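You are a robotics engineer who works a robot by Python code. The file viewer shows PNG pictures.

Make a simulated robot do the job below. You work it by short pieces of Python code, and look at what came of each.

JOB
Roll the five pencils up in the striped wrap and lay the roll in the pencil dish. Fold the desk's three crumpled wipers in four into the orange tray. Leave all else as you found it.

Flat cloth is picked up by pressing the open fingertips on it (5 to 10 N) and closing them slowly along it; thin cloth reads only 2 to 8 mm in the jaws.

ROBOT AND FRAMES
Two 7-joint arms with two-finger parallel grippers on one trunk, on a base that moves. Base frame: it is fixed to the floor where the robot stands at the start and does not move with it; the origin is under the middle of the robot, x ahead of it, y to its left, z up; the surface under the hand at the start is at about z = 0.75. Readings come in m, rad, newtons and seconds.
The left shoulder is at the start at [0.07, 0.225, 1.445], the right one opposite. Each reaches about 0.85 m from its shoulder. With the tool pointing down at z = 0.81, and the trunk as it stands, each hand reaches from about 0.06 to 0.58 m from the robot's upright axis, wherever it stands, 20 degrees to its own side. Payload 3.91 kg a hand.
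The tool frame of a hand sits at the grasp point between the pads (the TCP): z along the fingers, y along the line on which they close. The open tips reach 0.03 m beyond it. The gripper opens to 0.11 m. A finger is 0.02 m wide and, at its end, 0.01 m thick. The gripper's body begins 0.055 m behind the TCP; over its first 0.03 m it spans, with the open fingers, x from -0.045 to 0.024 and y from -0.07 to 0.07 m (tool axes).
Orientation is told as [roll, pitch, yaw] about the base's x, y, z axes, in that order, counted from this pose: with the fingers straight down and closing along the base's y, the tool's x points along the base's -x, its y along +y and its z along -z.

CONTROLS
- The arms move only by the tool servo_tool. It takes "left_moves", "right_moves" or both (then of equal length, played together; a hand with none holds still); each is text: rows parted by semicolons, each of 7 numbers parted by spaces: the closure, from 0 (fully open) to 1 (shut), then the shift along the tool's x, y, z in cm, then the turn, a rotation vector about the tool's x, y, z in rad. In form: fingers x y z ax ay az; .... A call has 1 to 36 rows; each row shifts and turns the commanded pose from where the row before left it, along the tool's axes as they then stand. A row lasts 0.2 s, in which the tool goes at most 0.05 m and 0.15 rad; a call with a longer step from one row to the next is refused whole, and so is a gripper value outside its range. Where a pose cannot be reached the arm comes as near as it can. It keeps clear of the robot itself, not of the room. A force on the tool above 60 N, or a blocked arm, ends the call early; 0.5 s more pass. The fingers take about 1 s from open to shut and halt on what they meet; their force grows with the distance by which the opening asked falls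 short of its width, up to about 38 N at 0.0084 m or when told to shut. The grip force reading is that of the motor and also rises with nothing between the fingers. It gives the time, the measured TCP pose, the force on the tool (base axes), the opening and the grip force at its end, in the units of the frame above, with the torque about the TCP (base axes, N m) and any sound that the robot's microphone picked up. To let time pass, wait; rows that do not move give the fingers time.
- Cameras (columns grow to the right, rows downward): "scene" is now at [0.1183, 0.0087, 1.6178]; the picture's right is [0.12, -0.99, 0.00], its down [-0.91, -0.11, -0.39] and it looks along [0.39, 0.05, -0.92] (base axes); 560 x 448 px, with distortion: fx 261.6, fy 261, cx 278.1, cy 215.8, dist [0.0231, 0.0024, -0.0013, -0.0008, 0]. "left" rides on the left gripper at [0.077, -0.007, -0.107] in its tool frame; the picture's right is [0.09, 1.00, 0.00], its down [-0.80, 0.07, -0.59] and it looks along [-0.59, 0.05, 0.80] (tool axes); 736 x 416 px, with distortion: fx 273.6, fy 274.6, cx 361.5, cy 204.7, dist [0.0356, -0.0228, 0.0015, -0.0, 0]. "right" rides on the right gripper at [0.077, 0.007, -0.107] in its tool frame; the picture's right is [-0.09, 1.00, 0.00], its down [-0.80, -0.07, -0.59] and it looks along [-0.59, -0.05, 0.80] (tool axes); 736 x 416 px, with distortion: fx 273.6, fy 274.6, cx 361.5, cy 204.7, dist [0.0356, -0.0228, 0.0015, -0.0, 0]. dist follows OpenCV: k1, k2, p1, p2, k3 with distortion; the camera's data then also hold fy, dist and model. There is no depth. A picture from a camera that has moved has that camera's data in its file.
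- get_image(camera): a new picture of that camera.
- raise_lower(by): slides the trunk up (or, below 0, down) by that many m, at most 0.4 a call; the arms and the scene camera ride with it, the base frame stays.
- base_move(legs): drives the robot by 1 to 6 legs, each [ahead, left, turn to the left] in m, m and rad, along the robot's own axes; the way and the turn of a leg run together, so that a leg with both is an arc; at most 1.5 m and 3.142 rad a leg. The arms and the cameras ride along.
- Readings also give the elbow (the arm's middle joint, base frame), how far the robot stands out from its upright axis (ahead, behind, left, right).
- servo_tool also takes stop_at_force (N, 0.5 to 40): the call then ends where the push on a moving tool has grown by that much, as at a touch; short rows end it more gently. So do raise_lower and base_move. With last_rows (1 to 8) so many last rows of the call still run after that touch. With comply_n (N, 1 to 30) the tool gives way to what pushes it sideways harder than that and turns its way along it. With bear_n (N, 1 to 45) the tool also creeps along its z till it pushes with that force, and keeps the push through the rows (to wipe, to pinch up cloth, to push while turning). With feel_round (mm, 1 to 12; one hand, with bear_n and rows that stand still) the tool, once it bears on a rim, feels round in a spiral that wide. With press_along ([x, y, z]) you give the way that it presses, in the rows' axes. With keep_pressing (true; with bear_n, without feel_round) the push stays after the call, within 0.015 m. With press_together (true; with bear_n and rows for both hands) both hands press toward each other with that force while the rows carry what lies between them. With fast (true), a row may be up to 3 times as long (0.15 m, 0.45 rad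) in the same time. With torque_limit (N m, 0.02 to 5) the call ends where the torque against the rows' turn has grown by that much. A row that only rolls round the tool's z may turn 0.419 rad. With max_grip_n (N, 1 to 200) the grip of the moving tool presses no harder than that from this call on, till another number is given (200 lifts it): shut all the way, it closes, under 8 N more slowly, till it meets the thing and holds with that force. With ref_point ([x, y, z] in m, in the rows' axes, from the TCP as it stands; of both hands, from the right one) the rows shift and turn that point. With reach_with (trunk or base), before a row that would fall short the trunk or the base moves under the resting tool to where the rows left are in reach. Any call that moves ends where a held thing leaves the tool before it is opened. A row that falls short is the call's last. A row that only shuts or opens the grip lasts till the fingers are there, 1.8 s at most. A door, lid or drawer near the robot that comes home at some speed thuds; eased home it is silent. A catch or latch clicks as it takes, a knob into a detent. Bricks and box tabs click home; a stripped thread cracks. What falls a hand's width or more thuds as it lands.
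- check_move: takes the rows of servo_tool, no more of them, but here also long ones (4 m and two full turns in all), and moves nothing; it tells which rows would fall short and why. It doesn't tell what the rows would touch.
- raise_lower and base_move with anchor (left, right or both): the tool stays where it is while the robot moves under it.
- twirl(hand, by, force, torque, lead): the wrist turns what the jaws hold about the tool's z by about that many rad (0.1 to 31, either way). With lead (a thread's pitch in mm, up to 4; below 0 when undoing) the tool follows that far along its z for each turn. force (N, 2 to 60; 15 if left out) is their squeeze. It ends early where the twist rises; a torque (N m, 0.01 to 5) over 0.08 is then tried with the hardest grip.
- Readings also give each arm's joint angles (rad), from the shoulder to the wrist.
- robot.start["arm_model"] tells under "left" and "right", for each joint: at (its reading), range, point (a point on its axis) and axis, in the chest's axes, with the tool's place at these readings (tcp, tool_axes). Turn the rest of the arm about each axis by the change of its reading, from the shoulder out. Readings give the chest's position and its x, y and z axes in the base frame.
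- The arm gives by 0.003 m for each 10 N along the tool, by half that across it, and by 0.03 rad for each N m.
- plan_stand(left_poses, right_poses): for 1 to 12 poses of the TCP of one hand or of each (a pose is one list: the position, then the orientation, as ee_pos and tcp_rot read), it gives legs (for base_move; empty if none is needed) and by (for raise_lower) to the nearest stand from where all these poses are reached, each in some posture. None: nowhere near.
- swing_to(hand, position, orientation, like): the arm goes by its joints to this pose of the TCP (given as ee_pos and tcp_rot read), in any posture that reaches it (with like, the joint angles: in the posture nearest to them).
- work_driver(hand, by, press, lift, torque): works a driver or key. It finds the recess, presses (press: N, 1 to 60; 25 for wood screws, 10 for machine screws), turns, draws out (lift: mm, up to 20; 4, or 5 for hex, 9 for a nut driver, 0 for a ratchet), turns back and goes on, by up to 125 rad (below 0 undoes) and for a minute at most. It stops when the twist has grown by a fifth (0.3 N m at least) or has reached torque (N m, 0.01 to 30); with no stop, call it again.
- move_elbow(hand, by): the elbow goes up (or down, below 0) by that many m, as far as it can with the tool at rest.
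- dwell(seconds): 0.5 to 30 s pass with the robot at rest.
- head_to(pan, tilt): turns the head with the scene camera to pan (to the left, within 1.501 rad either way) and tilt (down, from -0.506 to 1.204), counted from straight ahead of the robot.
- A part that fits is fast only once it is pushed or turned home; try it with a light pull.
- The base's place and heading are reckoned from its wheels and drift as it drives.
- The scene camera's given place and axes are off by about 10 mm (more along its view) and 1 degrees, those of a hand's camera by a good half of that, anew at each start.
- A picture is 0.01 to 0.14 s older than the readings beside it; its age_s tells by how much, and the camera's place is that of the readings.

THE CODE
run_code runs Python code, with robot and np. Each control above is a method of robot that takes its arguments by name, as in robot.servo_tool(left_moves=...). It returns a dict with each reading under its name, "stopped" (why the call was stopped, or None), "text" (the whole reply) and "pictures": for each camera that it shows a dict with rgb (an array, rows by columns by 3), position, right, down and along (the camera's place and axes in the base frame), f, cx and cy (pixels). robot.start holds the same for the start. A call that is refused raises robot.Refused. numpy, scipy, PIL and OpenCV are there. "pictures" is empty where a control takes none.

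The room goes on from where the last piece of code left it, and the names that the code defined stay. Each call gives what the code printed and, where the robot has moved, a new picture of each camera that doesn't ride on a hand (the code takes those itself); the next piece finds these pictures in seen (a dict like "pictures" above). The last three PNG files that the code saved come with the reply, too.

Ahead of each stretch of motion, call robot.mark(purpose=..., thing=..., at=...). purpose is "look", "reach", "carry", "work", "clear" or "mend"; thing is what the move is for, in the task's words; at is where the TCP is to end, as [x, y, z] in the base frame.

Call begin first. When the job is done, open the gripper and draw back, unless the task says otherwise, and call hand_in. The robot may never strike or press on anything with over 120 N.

Request:
begin()

```text
The code runs in /workdir/runs/start0.
time: 0.0
left_ee_pos: [0.4561, 0.3487, 0.9616]
left_tcp_rot: [0.0, 0.002, 0.0]
left_wrist_force: [0.0, 0.0, 0.0]
left_wrist_torque: [0.0, 0.0, 0.0]
left_width: 0.1099
left_grip_force: 0.1
left_joint angles: [0.072, 0.019, 0.325, 1.569, -0.059, -1.642, -0.265]
left_elbow: [0.11, 0.237, 1.147]
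right_ee_pos: [0.3675, -0.073, 0.9121]
right_tcp_rot: [-0.002, 0.002, 0.002]
right_wrist_force: [0.0, 0.0, 0.0]
right_wrist_torque: [0.0, 0.0, 0.0]
right_width: 0.1099
right_grip_force: 0.0
right_joint angles: [-0.138, 0.072, -0.469, 1.663, -0.005, -1.508, 0.478]
right_elbow: [0.047, -0.237, 1.146]
trunk travel left (down, up): [-0.94, 0.0]
robot x, y, heading: [0.0009, -0.0015, -0.001]
stands out: [0.5, 0.26, 0.42, 0.3]
chest position: [0.0039, 0.0011, 1.4448]
chest axes: [[1.0, 0.0, -0.0027], [0.0, 1.0, -0.0007], [0.0027, 0.0007, 1.0]]
head pan, tilt: [0.117, 1.164]
at 0 s; pictures: scene
```

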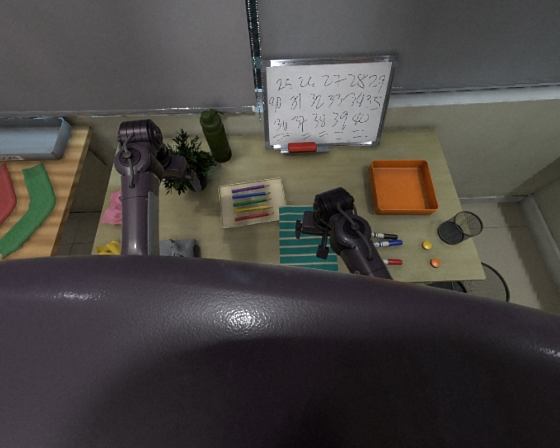

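```python
import numpy as np, cv2
from PIL import Image
print(robot.start.keys())
def save(p, name, s=1, crop=None):
    im = p['rgb'] if isinstance(p, dict) else p
    if crop: im = im[crop[1]:crop[3], crop[0]:crop[2]]
    im = cv2.resize(im, None, fx=s, fy=s, interpolation=cv2.INTER_CUBIC)
    Image.fromarray(im).save(name)
r = robot.get_image(camera='scene'); print(r.keys()); print(r['text'])
S0 = r['pictures']['scene']; print({k:v for k,v in S0.items() if k!='rgb'})
L0 = robot.get_image(camera='left')['pictures']['left']
R0 = robot.get_image(camera='right')['pictures']['right']
save(S0,'s.png',3,(0,40,560,320)); save(L0,'l.png',2); save(R0,'r.png',2)
print(robot.start['arm_model'])
```

```text
dict_keys(['stopped', 'text', 'time', 'left_ee_pos', 'left_tcp_rot', 'left_wrist_force', 'left_wrist_torque', 'left_width', 'left_grip_force', 'left_joint angles', 'left_elbow', 'right_ee_pos', 'right_tcp_rot', 'right_wrist_force', 'right_wrist_torque', 'right_width', 'right_grip_force', 'right_joint angles', 'right_elbow', 'trunk travel left (down, up)', 'robot x, y, heading', 'stands out', 'chest position', 'chest axes', 'head pan, tilt', 'pictures', 'arm_model'])
dict_keys(['stopped', 'text', 'taken', 'pictures'])
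taken
{'position': array([0.1183, 0.0087, 1.6178]), 'right': array([ 1.159e-01, -9.933e-01,  4.000e-04]), 'down': array([-0.9136, -0.1068, -0.3923]), 'along': array([ 0.3897,  0.0451, -0.9198]), 'f': 261.6, 'cx': 278.1, 'cy': 215.8, 'fy': 261.0, 'dist': array([ 0.0231,  0.0024, -0.0013, -0.0008,  0.    ]), 'model': 'radial', 'age_s': 0.042}
{'left': {'at': [0.07173, 0.0192, 0.32446, 1.56853, -0.05917, -1.64183, -0.26599], 'range': [[-1.15192, 2.96706], [-0.40143, 2.56563], [-2.56563, 2.56563], [0.03491, 2.51327], [-1.46608, 1.46608], [-2.00713, 2.00713], [-3.00197, 3.00197]], 'point': [[0.0661, 0.1539, 0.0005], [0.0661, 0.2239, 0.0005], [0.0728, 0.2257, -0.0892], [0.1073, 0.2363, -0.297], [0.3781, 0.3275, -0.2957], [0.4502, 0.3472, -0.2901], [0.4504, 0.3472, -0.3451]], 'axis': [[0.0, -1.0, -0.0007], [0.9972, -0.0001, 0.0744], [-0.0743, -0.02, 0.997], [0.3193, -0.9477, 0.0048], [-0.0722, -0.0193, 0.9972], [0.2628, -0.9649, 0.0004], [-0.0037, -0.0006, 1.0]], 'slides': [False, False, False, False, False, False, False], 'tcp': [0.4509, 0.3473, -0.4801], 'tool_axes': [[-1.0, 0.0001, -0.0037], [0.0001, 1.0, 0.0006], [0.0037, 0.0006, -1.0]]}, 'right': {'at': [-0.13771, 0.07156, -0.46949, 1.66382, -0.00489, -1.50814, 0.47805], 'range': [[-1.15192, 2.96706], [-0.40143, 2.56563], [-2.56563, 2.56563], [0.03491, 2.51327], [-1.46608, 1.46608], [-2.00713, 2.00713], [-3.00197, 3.00197]], 'point': [[0.0661, -0.1561, 0.0003], [0.0661, -0.2261, 0.0002], [0.0541, -0.2324, -0.0888], [0.0435, -0.2383, -0.2994], [0.2955, -0.1089, -0.3362], [0.3619, -0.0744, -0.3407], [0.3621, -0.0744, -0.3957]], 'axis': [[0.0, -1.0, -0.0007], [-0.9909, -0.0001, 0.1346], [-0.1342, -0.0708, -0.9884], [0.4569, -0.8895, 0.0017], [-0.052, -0.0286, -0.9982], [0.4612, -0.8873, 0.0014], [0.0036, 0.0003, -1.0]], 'slides':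 [False, False, False, False, False, False, False], 'tcp': [0.3626, -0.0743, -0.5307], 'tool_axes': [[-1.0, -0.0013, -0.0036], [-0.0013, 1.0, 0.0003], [0.0036, 0.0003, -1.0]]}}
at 0 s; pictures: s.png, l.png, r.png
```

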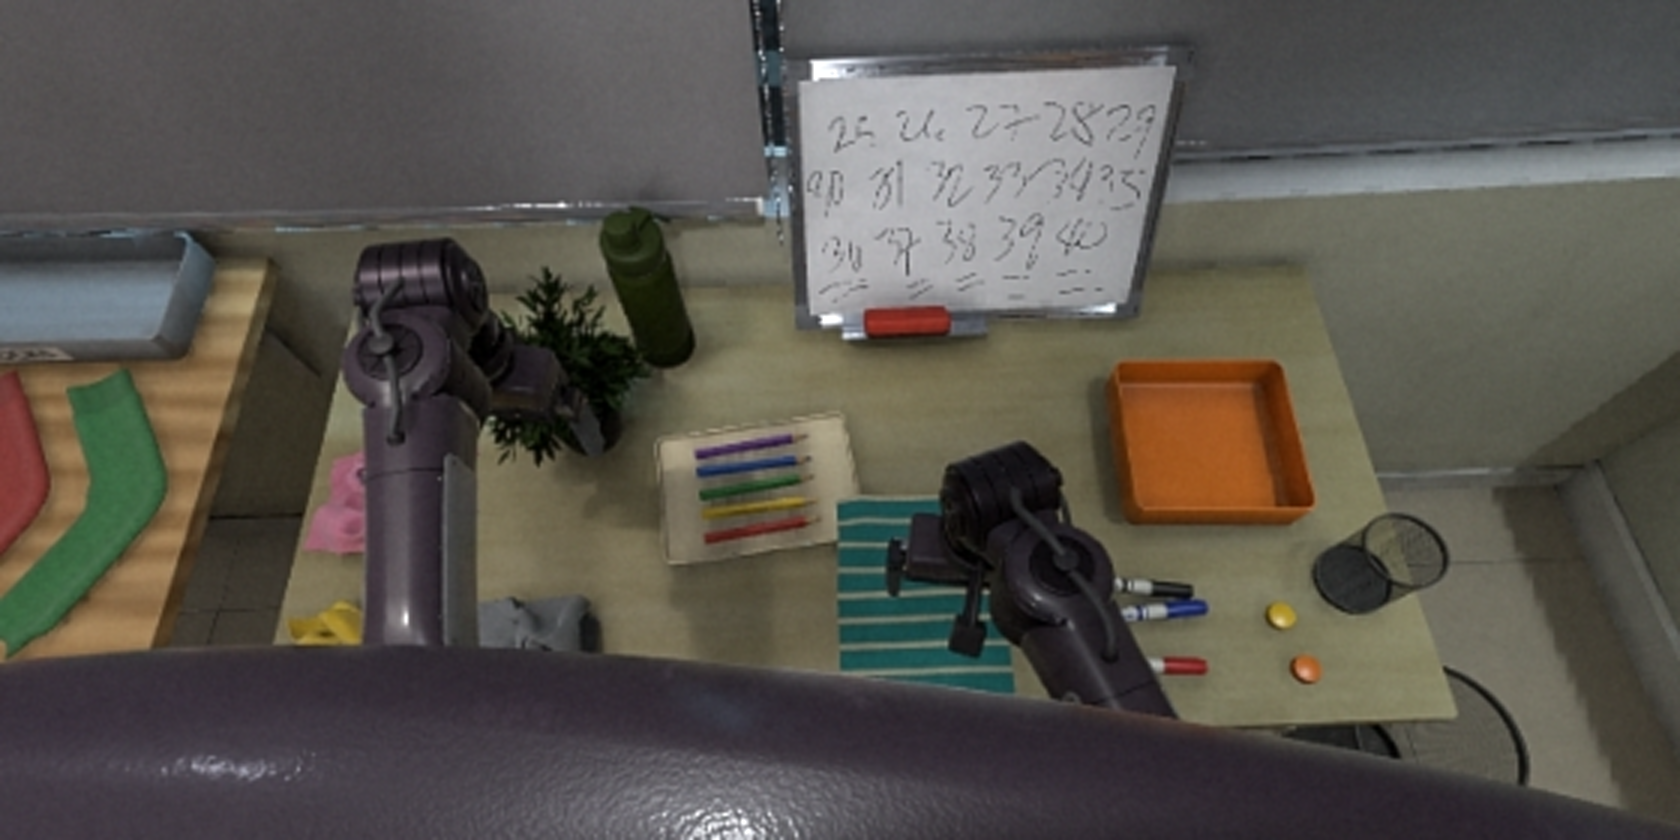

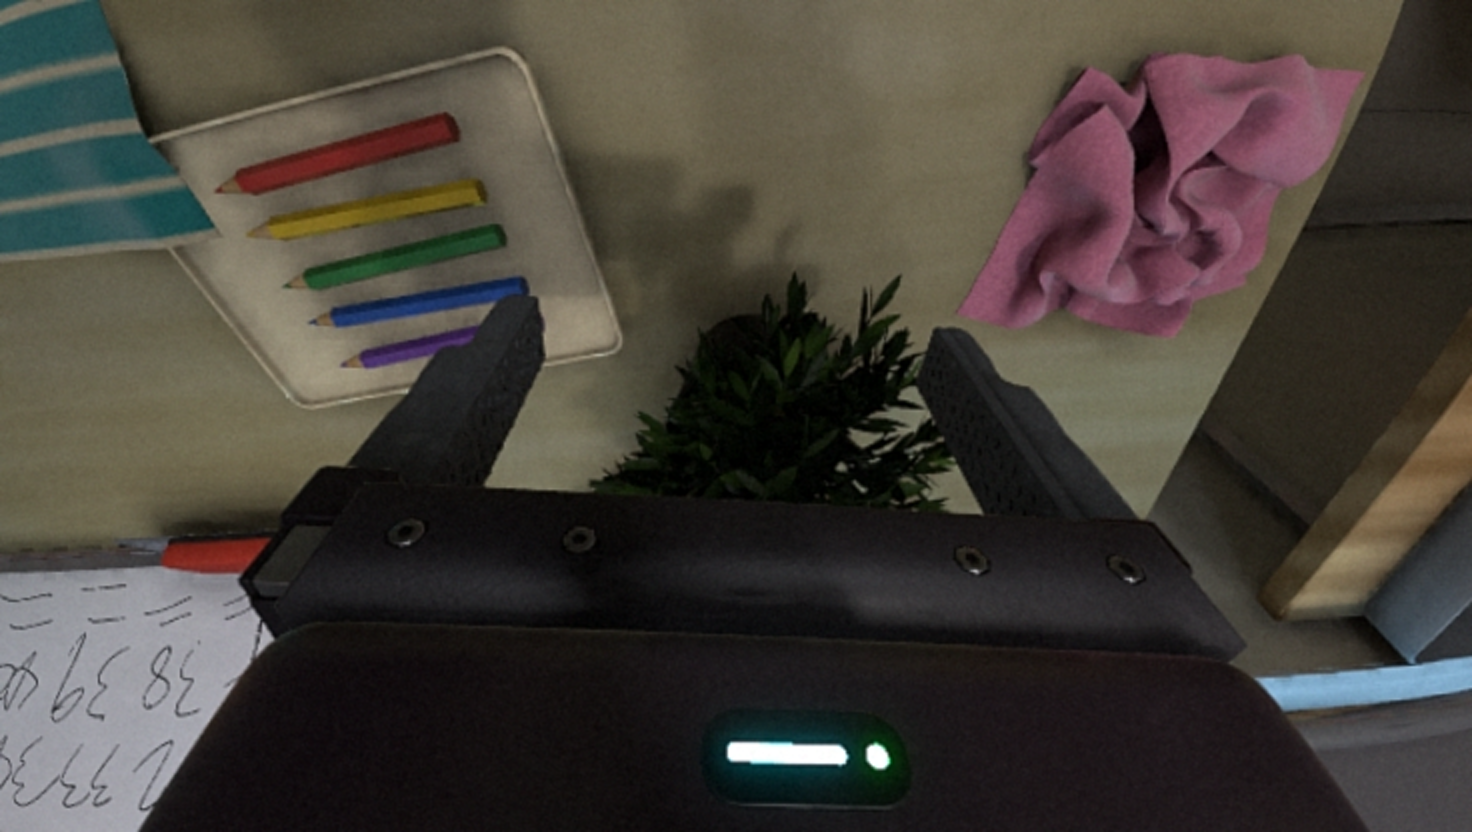

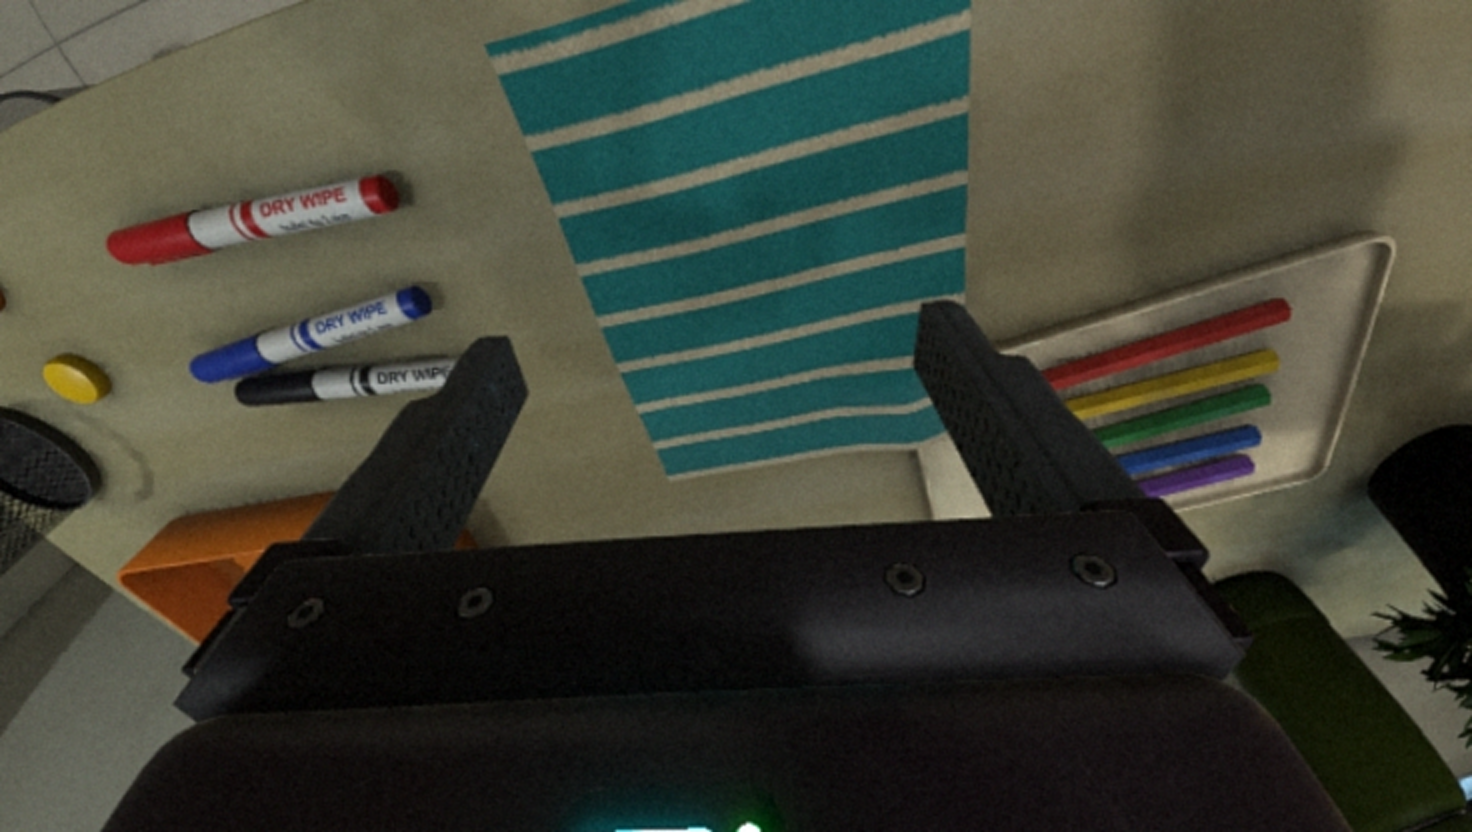

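```python
from scipy.spatial.transform import Rotation as Rot
def KD(p):
    return np.array([[p['f'],0,p['cx']],[0,p.get('fy',p['f']),p['cy']],[0,0,1.]]), np.array(p['dist'],float)
def Rc(p):
    M=np.array([p['right'],p['down'],p['along']],float)
    u,_,vt=np.linalg.svd(M); return u@vt
def proj(p,P):
    P=np.atleast_2d(P).astype(float); K,D=KD(p)
    c=(P-p['position'])@Rc(p).T
    x=c[:,0]/c[:,2]; y=c[:,1]/c[:,2]; r2=x*x+y*y
    rad=1+D[0]*r2+D[1]*r2**2+D[4]*r2**3
    xd=x*rad+2*D[2]*x*y+D[3]*(r2+2*x*x); yd=y*rad+D[2]*(r2+2*y*y)+2*D[3]*x*y
    uv=np.stack([K[0,0]*xd+K[0,2],K[1,1]*yd+K[1,2]],1)
    uv[(c[:,2]<=0.01)|(r2>2.9)]=-1e4
    return uv
def ray(p,u,v):
    K,D=KD(p)
    n=cv2.undistortPointsIter(np.array([[[u,v]]],float),K,D,None,None,(3,100,1e-9))[0,0]
    d=Rc(p).T@np.array([n[0],n[1],1.]); return d/np.linalg.norm(d)
def onz(p,u,v,z=0.75):
    d=ray(p,u,v); return p['position']+d*(z-p['position'][2])/d[2]
def tri(obs):
    A=np.zeros((3,3));b=np.zeros(3)
    for p,u,v in obs:
        d=ray(p,u,v);M=np.eye(3)-np.outer(d,d);A+=M;b+=M@p['position']
    X=np.linalg.solve(A,b)
    return X,[np.round(proj(p,X)[0]-[u,v],1) for p,u,v in obs]
def ortho(p,x0,x1,y0,y1,z=0.75,res=0.001,grid=0.05,gain=1.0,name=None,pts=None):
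    xs=np.arange(x1,x0,-res); ys=np.arange(y1,y0,-res)
    X,Y=np.meshgrid(xs,ys,indexing='ij')
    uv=proj(p,np.stack([X.ravel(),Y.ravel(),np.full(X.size,z)],1)).astype(np.float32)
    im=cv2.remap(p['rgb'],uv[:,0].reshape(X.shape),uv[:,1].reshape(X.shape),cv2.INTER_CUBIC)
    im=np.clip(im.astype(float)*gain,0,255).astype(np.uint8)
    if grid:
        ov=im.copy()
        for gx in np.arange(np.ceil(x0/grid)*grid,x1,grid):
            r=int(round((x1-gx)/res)); cv2.line(ov,(0,r),(im.shape[1],r),(255,255,255),1)
        for gy in np.arange(np.ceil(y0/grid)*grid,y1,grid):
            c=int(round((y1-gy)/res)); cv2.line(ov,(c,0),(c,im.shape[0]),(255,255,255),1)
        im=cv2.addWeighted(ov,0.25,im,0.75,0)
        for gx in np.arange(np.ceil(x0/grid)*grid,x1,grid):
            r=int(round((x1-gx)/res)); cv2.putText(im,'%.2f'%gx,(2,r-2),0,0.4,(255,255,0),1)
        for gy in np.arange(np.ceil(y0/grid)*grid,y1,grid):
            c=int(round((y1-gy)/res)); cv2.putText(im,'%.2f'%gy,(c-14,12),0,0.4,(255,255,0),1)
    if pts is not None:
        for q in pts: cv2.circle(im,(int(round((y1-q[1])/res)),int(round((x1-q[0])/res))),4,(255,0,0),1)
    if name: Image.fromarray(im).save(name)
    return im
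ortho(S0,0.1,0.85,-0.7,0.8,name='s.png',gain=1.3)
ortho(L0,0.15,0.75,-0.15,0.7,res=0.0007,name='l.png',gain=1.4)
ortho(R0,0.1,0.7,-0.5,0.35,res=0.0007,name='r.png',gain=1.4)
print(L0['position'],R0['position'])
```

```text
[0.3793 0.3414 1.069 ] [ 0.2906 -0.0666  1.0189]
at 0 s; pictures: s.png, l.png, r.png
```

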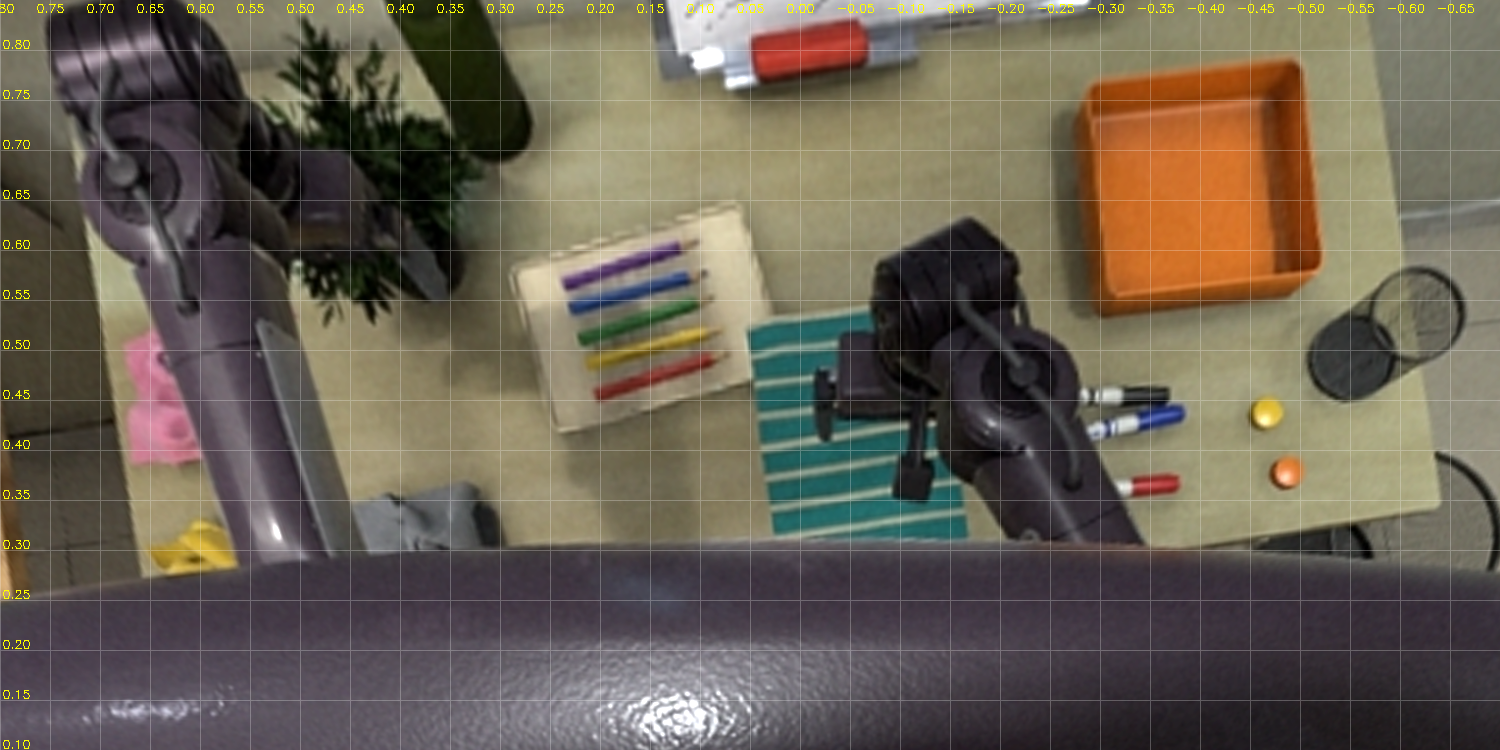

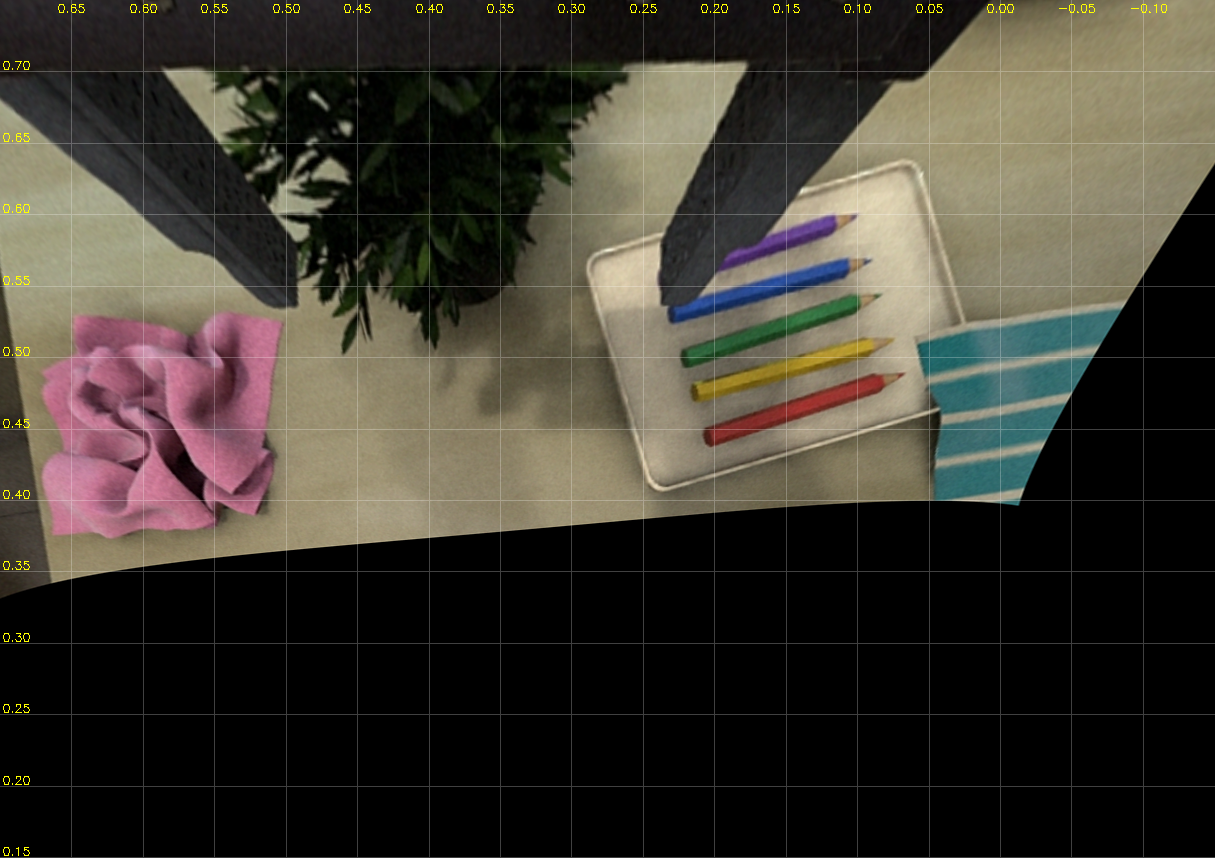

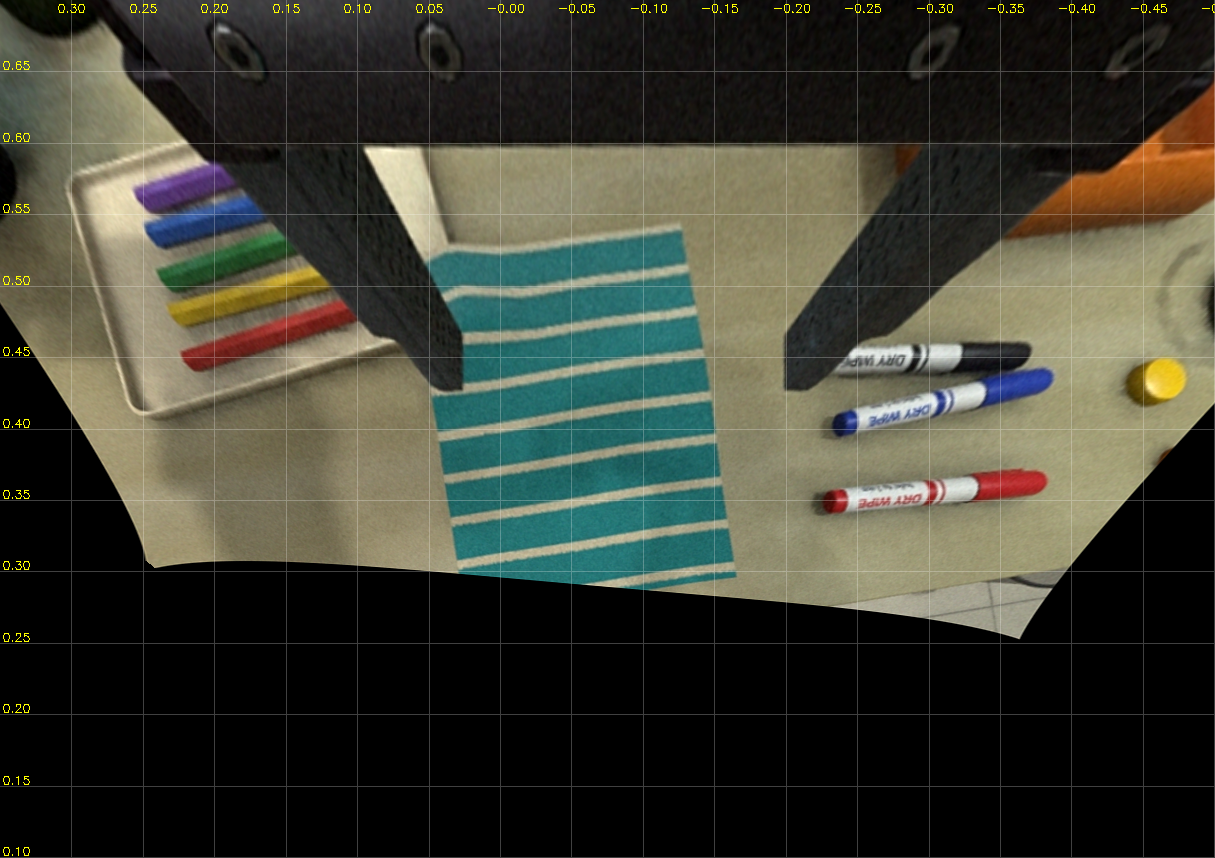

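```python
from scipy.spatial.transform import Slerp
RT0=np.diag([-1.,1,-1])
def rpy2R(r): return Rot.from_euler('xyz',r).as_matrix()@RT0
def R2rpy(R): return Rot.from_matrix(R@RT0.T).as_euler('xyz')
def rv(v): return Rot.from_rotvec(v).as_matrix()
ST=dict(robot.start)
def upd(r):
    for k,v in r.items():
        if k not in('pictures',): ST[k]=v
    return r
def pose(h): return np.array(ST[h+'_ee_pos'],float), rpy2R(ST[h+'_tcp_rot'])
def rows_from(p,R,seq):
    out=[]
    for (q,Q,c) in seq:
        d=R.T@(q-p)*100; w=Rot.from_matrix(R.T@Q).as_rotvec()
        out.append('%.4f %.3f %.3f %.3f %.5f %.5f %.5f'%(c,*d,*w)); p,R=q,Q
    return '; '.join(out)
# measure the pencils and the wrap by triangulation
for n,o in dict(
  red_end=[(L0,452/2,126/2),(R0,1286/2,309/2)],
  yel_end=[(L0,480/2,191/2),(R0,1274/2,360/2)],
  grn_end=[(L0,500/2,236/2),(R0,1266/2,394/2)],
  dishNL=[(L0,515/2,52/2),(R0,1389/2,238/2)],
  dishFL=[(L0,617/2,347/2),(R0,1322/2,474/2)]).items():
    print(n,*tri(o))
print(onz(R0,486/2,45/2),onz(R0,668/2,478/2),onz(L0,220/2,236/2))
save(L0,'l.png',5,(40,10,320,215)); save(R0,'r.png',4,(400,80,736,280))
# emulate stand: work at (u,v) relative to robot, trunk lowered by dz
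def chk(h,seq):
    p,R=pose(h)
    return robot.check_move(**{h+'_moves':rows_from(p,R,seq)})['text']
for dz in (0.0,0.1,0.2):
  for yaw in (np.pi/2,-np.pi/2):
    P=np.array([0.44,-0.03,0.785+dz])
    Rb=rpy2R([0,0,yaw])
    for sg in (1,-1):
        seq=[(P+[0,0,0.05],Rb,0)]+[(P,rv([0,sg*np.radians(a),0])@Rb,0) for a in (0,15,30,45,60,75,90)]
        print(dz,round(yaw,2),sg,chk('right',seq)[:420]);print()
```

```text
red_end [0.44200731 0.20930336 0.75974019] [array([ 0. , -0.1]), array([-0. ,  0.1])]
yel_end [0.47282117 0.21775485 0.76003587] [array([-0. ,  0.1]), array([ 0.1, -0.1])]
grn_end [0.49640241 0.22463054 0.75980116] [array([ 0. , -0.1]), array([-0. ,  0.1])]
dishNL [0.40761422 0.24461228 0.75775649] [array([ 0., -0.]), array([-0.,  0.])]
dishFL [0.56184534 0.2886823  0.76153686] [array([ 0., -0.]), array([-0.,  0.])]
[ 0.29687099 -0.16433367  0.75      ] [ 0.54204998 -0.12599479  0.75      ] [0.51478118 0.05922802 0.75      ]
0.0 1.57 1 right hand would fall short: row 4, 5, 6, 7, 8 (row 4: the arm is stretched; short by 0.0 m and 0.314 rad; no clear posture reaches the last pose from here; it does with the base 0.3 m ahead and 0.0 to the left and the trunk moved by -0.3; with reach_with the robot looks for a place from which the rows are in reach)

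0.0 1.57 -1 right hand would fall short: row 7, 8 (row 7: the arm would meet the robot's body; short by 0.0 m and 0.262 rad; the last pose is in reach with the trunk moved by -0.15 m; with reach_with the robot looks for a place from which the rows are in reach)

0.0 -1.57 1 right hand would fall short: row 3, 4, 5, 6, 7, 8 (row 3: the arm would meet the robot's body; short by 0.0 m and 0.07 rad; no clear posture reaches the last pose from here; it does with the base 0.2 m ahead and 0.0 to the left and the trunk moved by -0.3; with reach_with the robot looks for a place from which the rows are in reach)

0.0 -1.57 -1 right hand would fall short: row 7, 8 (row 7: the arm would meet the robot's body; short by 0.0 m and 0.279 rad; the last pose is in reach with the trunk moved by -0.15 m; with reach_with the robot looks for a place from which the rows are in reach)

0.1 1.57 1 right hand would fall short: row 5, 6, 7, 8 (row 5: the arm is stretched; short by 0.0 m and 0.14 rad; no clear posture reaches the last pose from here; it does with the base 0.1 m ahead and 0.0 to the left and the trunk moved by -0.3; with reach_with the robot looks for a place from which the rows are in reach)

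0.1 1.57 -1 right hand would fall short: row 8 (row 8: the arm would meet the robot's body; short by 0.0 m and 0.087 rad; the last pose is in reach with the trunk moved by -0.05 m; with reach_with the robot looks for a place from which the rows are in reach)

0.1 -1.57 1 right hand would fall short: row 5, 6, 7, 8 (row 5: the arm is stretched; short by 0.0 m and 0.14 rad; no clear posture reaches the last pose from here; it does with the base 0.1 m ahead and 0.0 to the left and the trunk moved by -0.3; with reach_with the robot looks for a place from which the rows are in reach)

0.1 -1.57 -1 right hand would fall short: row 8 (row 8: the arm would meet the robot's body; short by 0.0 m and 0.105 rad; the last pose is in reach with the trunk moved by -0.05 m; with reach_with the robot looks for a place from which the rows are in reach)

0.2 1.57 1 right hand would fall short: row 5, 6, 7, 8 (row 5: joint 3 at its end (1 is at the shoulder); short by 0.001 m and 0.157 rad; no clear posture reaches the last pose from here; it does with the base 0.1 m ahead and 0.0 to the left and the trunk moved by -0.15; with reach_with the robot looks for a place from which the rows are in reach)

0.2 1.57 -1 every row is in reach

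0.2 -1.57 1 right hand would fall short: row 4, 5, 6, 7, 8 (row 4: the arm would meet the robot's body; short by 0.0 m and 0.227 rad; no clear posture reaches the last pose from here; it does with the base 0.1 m ahead and 0.0 to the left and the trunk moved by -0.15; with reach_with the robot looks for a place from which the rows are in reach)

0.2 -1.57 -1 every row is in reach
at 0 s; pictures: scene, l.png, r.png
```

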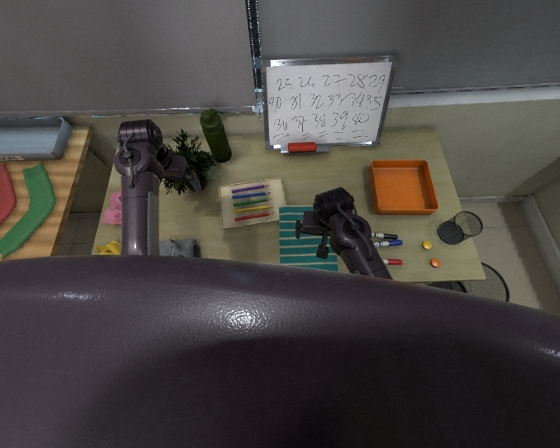

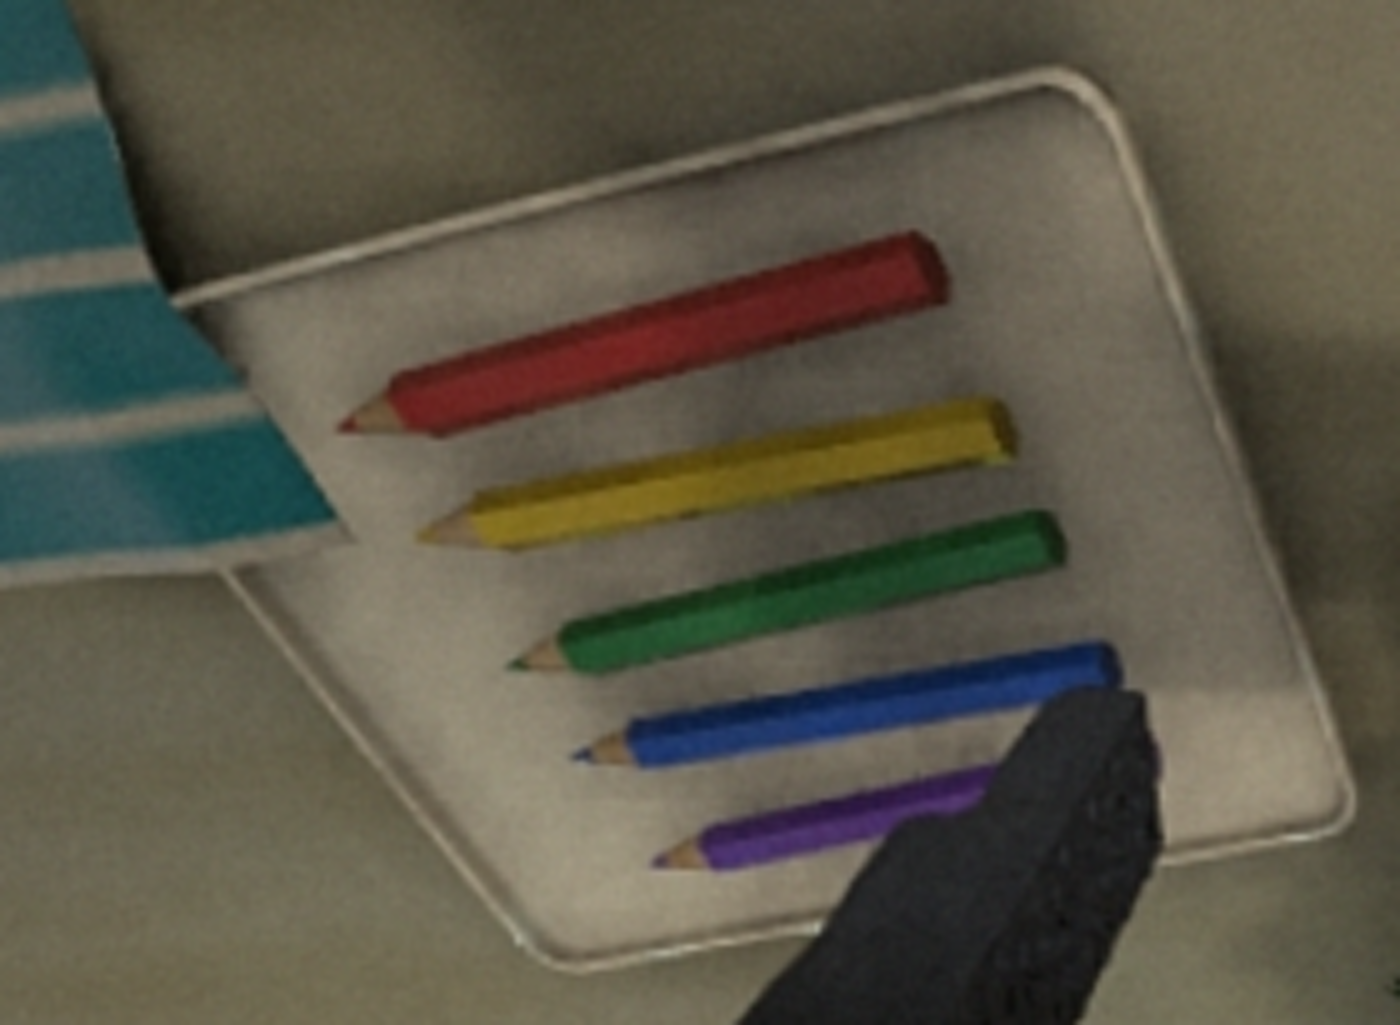

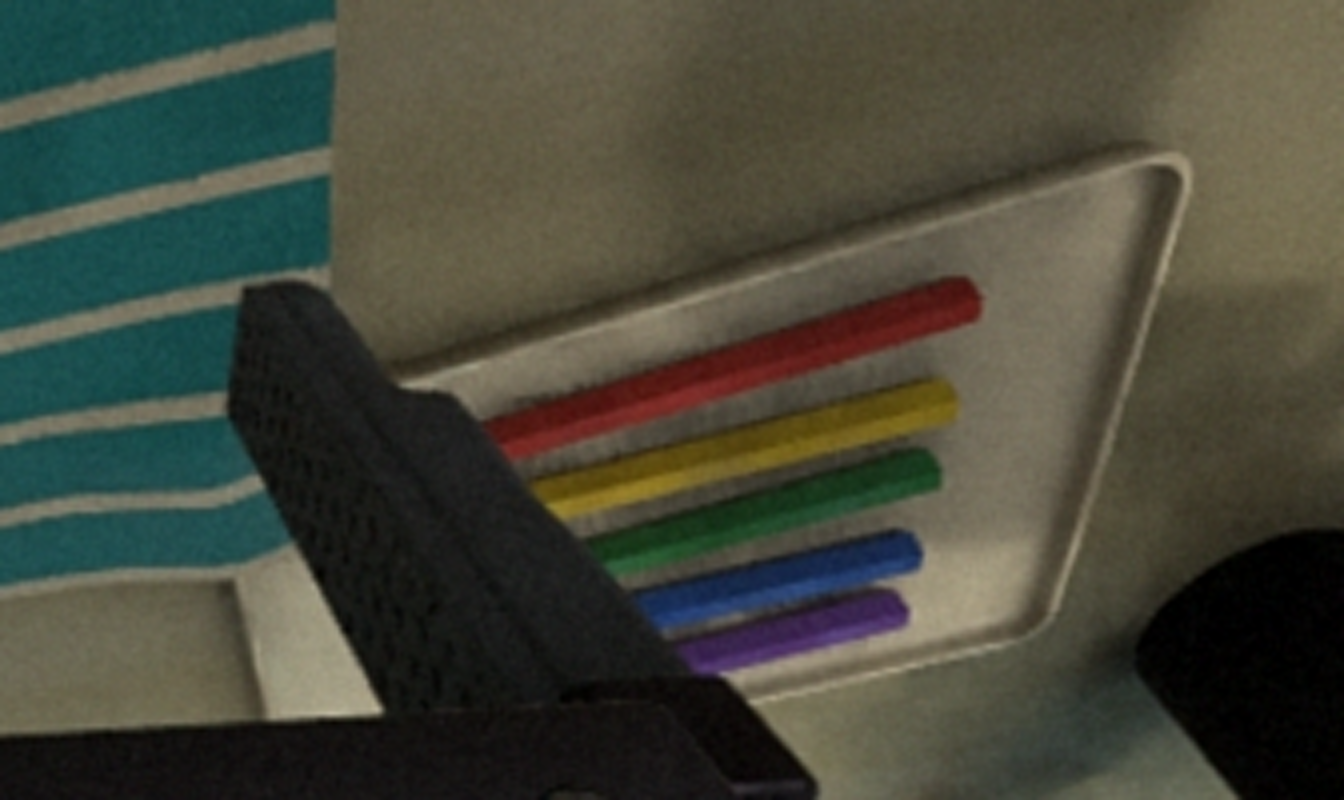

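```python
from scipy.interpolate import PchipInterpolator
TH=0.150
RD=rv([0,0,TH])
def D(u,v,z): return RD@np.array([u,v,z],float)
def toD(P): return np.round(RD.T@np.array(P,float),4)
CL={'left':0.0,'right':0.0}
def cw(w): return float(np.clip(1-w/0.11,0,1))
def ang(A,B): return np.linalg.norm(Rot.from_matrix(A.T@B).as_rotvec())
def plan(hs,v=0.035,w=0.11,ease=0.6,nmin=2,start=None):
    P={}
    for h,wp in hs.items():
        p,R=(start[h] if start and h in start else pose(h))
        pts=[(p,R,CL[h])]
        for x in wp:
            pts.append((np.array(x[0],float) if x[0] is not None else pts[-1][0], x[1] if x[1] is not None else pts[-1][1], x[2] if x[2] is not None else pts[-1][2]))
        dt=[max(np.linalg.norm(b[0]-a[0])/v,ang(a[1],b[1])/w,0.3,(x[3] if len(x)>3 else 0)) for a,b,x in zip(pts,pts[1:],wp)]
        P[h]=[pts,np.array(dt)]
    if len(P)==2 and len(P['left'][1])==len(P['right'][1]):
        m=np.maximum(P['left'][1],P['right'][1]); P['left'][1]=m; P['right'][1]=m
    N=max(nmin,int(np.ceil(max(d.sum() for _,d in P.values()))))
    while True:
        tau=np.arange(1,N+1)/N; s=(1-ease)*tau+ease*(1-np.cos(np.pi*tau))/2; s[-1]=1
        out={};ok=True
        for h,(pts,dt) in P.items():
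            t=np.r_[0,np.cumsum(dt)]; t/=t[-1]
            pp=PchipInterpolator(t,np.array([q[0] for q in pts]))(s)
            RR=Slerp(t,Rot.from_matrix([q[1] for q in pts]))(s).as_matrix()
            cc=np.interp(s,t,[q[2] for q in pts])
            seq=list(zip(pp,RR,cc)); prev=pts[0]
            for q in seq:
                if np.linalg.norm(q[0]-prev[0])>0.049 or ang(q[1],prev[1])>0.147: ok=False
                prev=q
            out[h]=(pts[0],seq)
        if ok: return out
        N+=1
def show(r=None):
    s=[]
    for h in('left','right'):
        s.append('%s uvz %s rpy %s F %s w %.4f g %.1f'%(h[0].upper(),toD(ST[h+'_ee_pos']),np.round(ST[h+'_tcp_rot'],2),ST[h+'_wrist_force'],ST[h+'_width'],ST[h+'_grip_force']))
    print('t',ST['time'],' | '.join(s))
    if r is not None:
        if r.get('stopped'): print('STOPPED',r['stopped'])
        known=('time','left_','right_','trunk travel','robot x','stands out','chest','head pan')
        ex=[l for l in r['text'].split('\n') if not l.startswith(known)]
        if ex: print('  >>',ex)
def check(left=None,right=None,start=None,**k):
    hs={h:x for h,x in(('left',left),('right',right)) if x}
    o=plan(hs,**k); a={}
    for h,(s0,seq) in o.items():
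        if len(seq)>36:
            idx=np.unique(np.round(np.linspace(0,len(seq)-1,36)).astype(int)); seq=[seq[i] for i in idx]
        a[h+'_moves']=rows_from(s0[0],s0[1],seq)
    t=robot.check_move(**a)['text']; return '[%d rows] '%len(seq)+t
def go(left=None,right=None,v=0.035,w=0.11,ease=0.6,nmin=2,hold=0,start=None,force=False,**kw):
    hs={h:x for h,x in(('left',left),('right',right)) if x}
    o=plan(hs,v,w,ease,nmin,start)
    for h in o: o[h][1].extend([o[h][1][-1]]*hold)
    N=len(next(iter(o.values()))[1]); i=0
    nch=int(np.ceil(N/36)); sz=int(np.ceil(N/nch))
    while i<N:
        a={}
        for h,(s0,seq) in o.items():
            b=s0 if i==0 else seq[i-1]
            a[h+'_moves']=rows_from(b[0],b[1],seq[i:i+sz])
        if not force:
            t=robot.check_move(**a)['text']
            if 'short' in t: raise RuntimeError(t)
        r=upd(robot.servo_tool(**a,**kw))
        for h in o: CL[h]=float(o[h][1][min(i+sz,N)-1][2])
        i+=sz
        if r['stopped']: break
    show(r); return r
def pic(c): return robot.get_image(camera=c)['pictures'][c]
def Rt(yaw,pitch=0,roll=0):
    # yaw about z (from desk frame), then roll about desk u, pitch about desk v (+ = body far)
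    return RD@rv([0,np.radians(pitch),0])@rv([np.radians(roll),0,0])@rv([0,0,np.radians(yaw)])@RT0
def orthoD(p,u0,u1,v0,v1,z=0.75,res=0.001,grid=0.05,gain=1.4,name=None,pts=None):
    q=dict(p); q['position']=RD.T@p['position']
    for k in('right','down','along'): q[k]=RD.T@p[k]
    return ortho(q,u0,u1,v0,v1,z,res,grid,gain,name,pts)
orthoD(L0,0.42,0.66,-0.14,0.22,z=0.760,res=0.00025,grid=0.02,name='l.png')
orthoD(R0,0.24,0.60,-0.32,0.2,z=0.751,res=0.0004,grid=0.02,name='r.png')
pen={}
for n,(a,b) in dict(red=((338,430),(930,265)),yel=((417,540),(1003,428)),grn=((507,668),(1050,538)),blu=((570,758),(1108,668))).items():
    A=toD(onz(L0,40+a[0]/5,10+a[1]/5,0.76));B=toD(onz(L0,40+b[0]/5,10+b[1]/5,0.76)); print(n,A,B,(A+B)/2,np.linalg.norm(A-B),np.degrees(np.arctan2(A[0]-B[0],B[1]-A[1])))
print('plant tip',tri([(L0,592/2,487/2),(S0,655/3,40+372/3)]))
```

```text
red [0.4917 0.0026 0.76  ] [0.4684 0.141  0.76  ] [0.48005 0.0718  0.76   ] 0.14034760418332762 9.556282638400251
yel [0.516  0.0062 0.76  ] [0.5001 0.1453 0.76  ] [0.50805 0.07575 0.76   ] 0.14000578559473892 6.520963443015753
grn [0.5471 0.01   0.76  ] [0.524  0.1481 0.76  ] [0.53555 0.07905 0.76   ] 0.14001864161603625 9.495958331620155
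blu [0.5712 0.0128 0.76  ] [0.5555 0.1523 0.76  ] [0.56335 0.08255 0.76   ] 0.14038069667871006 6.421321650092083
plant tip (array([0.62762963, 0.28234939, 0.82526838]), [array([0.6, 1.8]), array([0.3, 0.6])])
at 0 s; pictures: l.png, r.png
```

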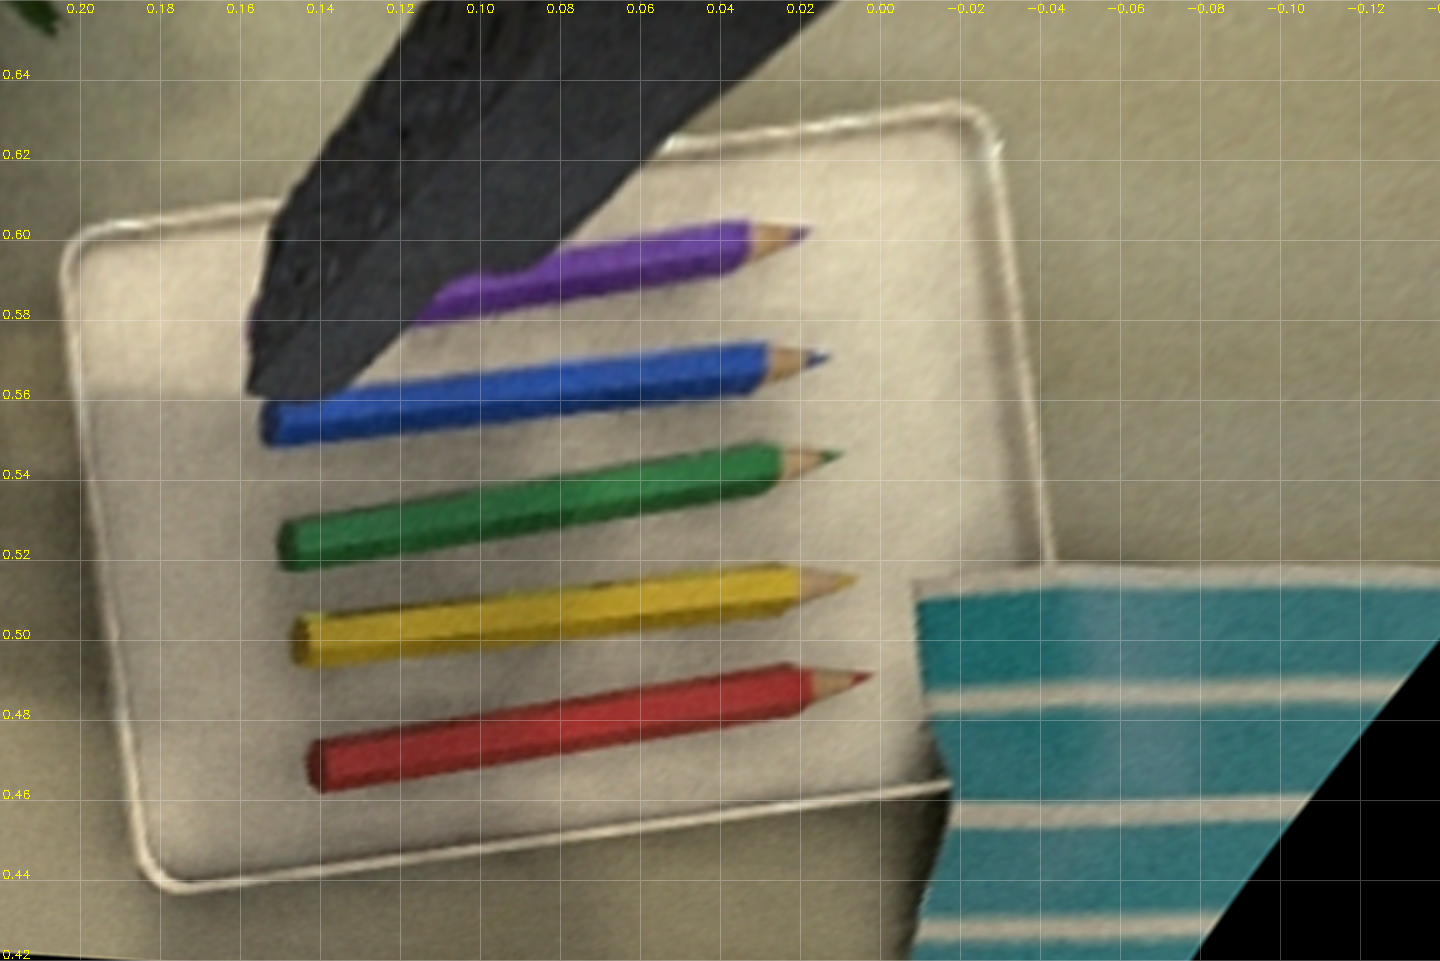

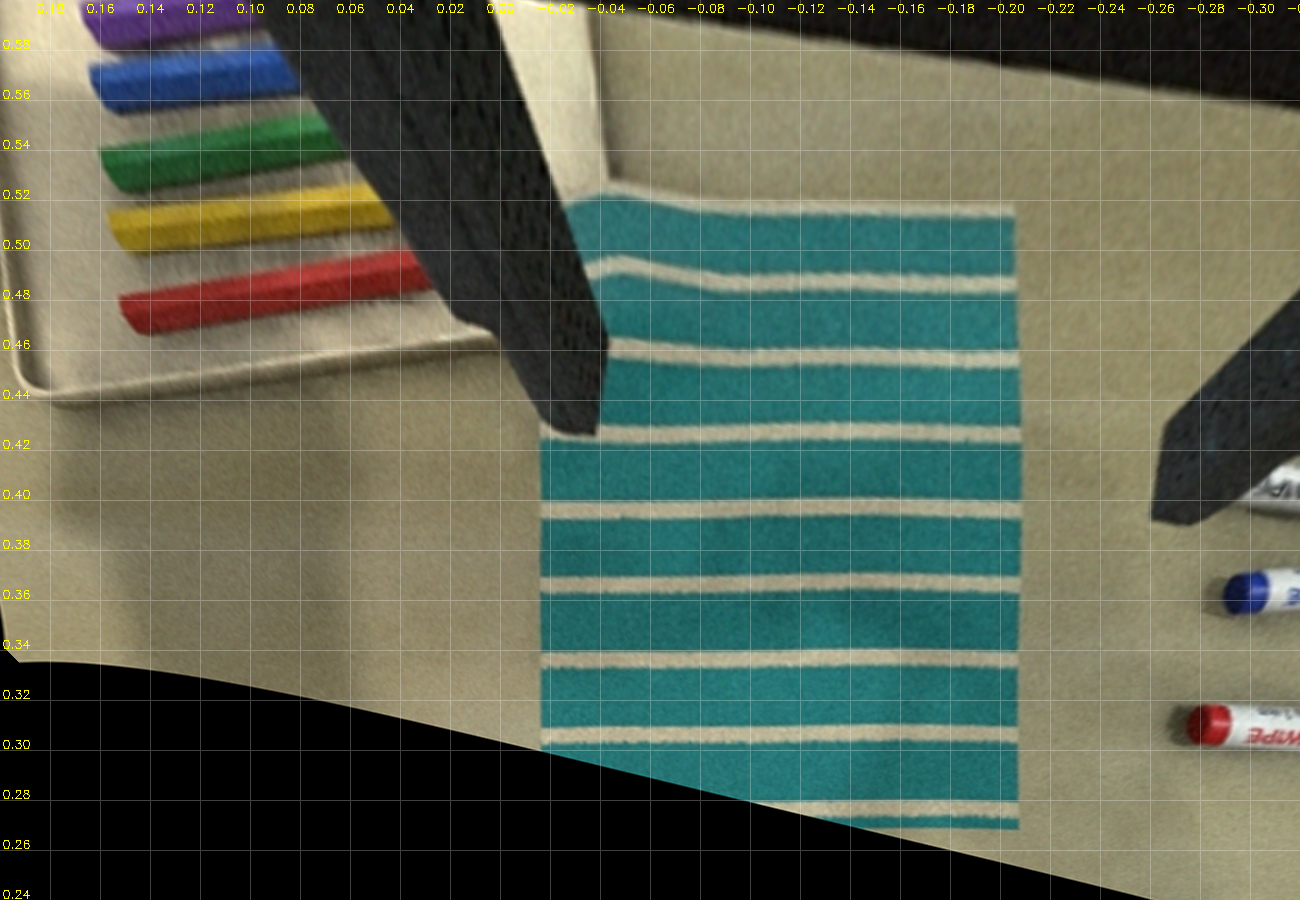

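```python
RL=Rt(-82)
l=[(D(0.507,0.080,0.962),RL,cw(0.074))]
r=[(D(0.43,-0.27,1.0),Rt(90,roll=20),cw(0.06))]
print(check(left=l,right=r))
robot.mark(purpose='reach',thing='pencils',at=list(D(0.507,0.080,0.832)))
go(left=l,right=r)
res=upd(robot.raise_lower(by=-0.13)); show(res)
print(ST['left_joint angles'],ST['right_joint angles'],ST['chest position'],ST['robot x, y, heading'])
L1=pic('left');R1=pic('right')
save(L1,'l.png',2);save(R1,'r.png',2)
orthoD(L1,0.42,0.64,-0.04,0.22,z=0.760,res=0.00025,grid=0.02,name='o.png')
```

```text
[16 rows] right hand would fall short: row 9, 10, 11, 12, 13, 14, 15, 16 (row 9: the arm would meet the robot's body; short by 0.015 m and 0.14 rad; another posture of the arm reaches the last pose; with reach_with the robot looks for a place from which the rows are in reach)
Traceback (most recent call last):
  File "code5", line 7, in <module>
    go(left=l,right=r)
    ~~^^^^^^^^^^^^^^^^
  File "code4", line 68, in go
    if 'short' in t: raise RuntimeError(t)
                     ^^^^^^^^^^^^^^^^^^^^^
RuntimeError: right hand would fall short: row 9, 10, 11, 12, 13, 14, 15, 16 (row 9: the arm would meet the robot's body; short by 0.015 m and 0.14 rad; another posture of the arm reaches the last pose; with reach_with the robot looks for a place from which the rows are in reach)
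at 0 s; pictures: scene
```

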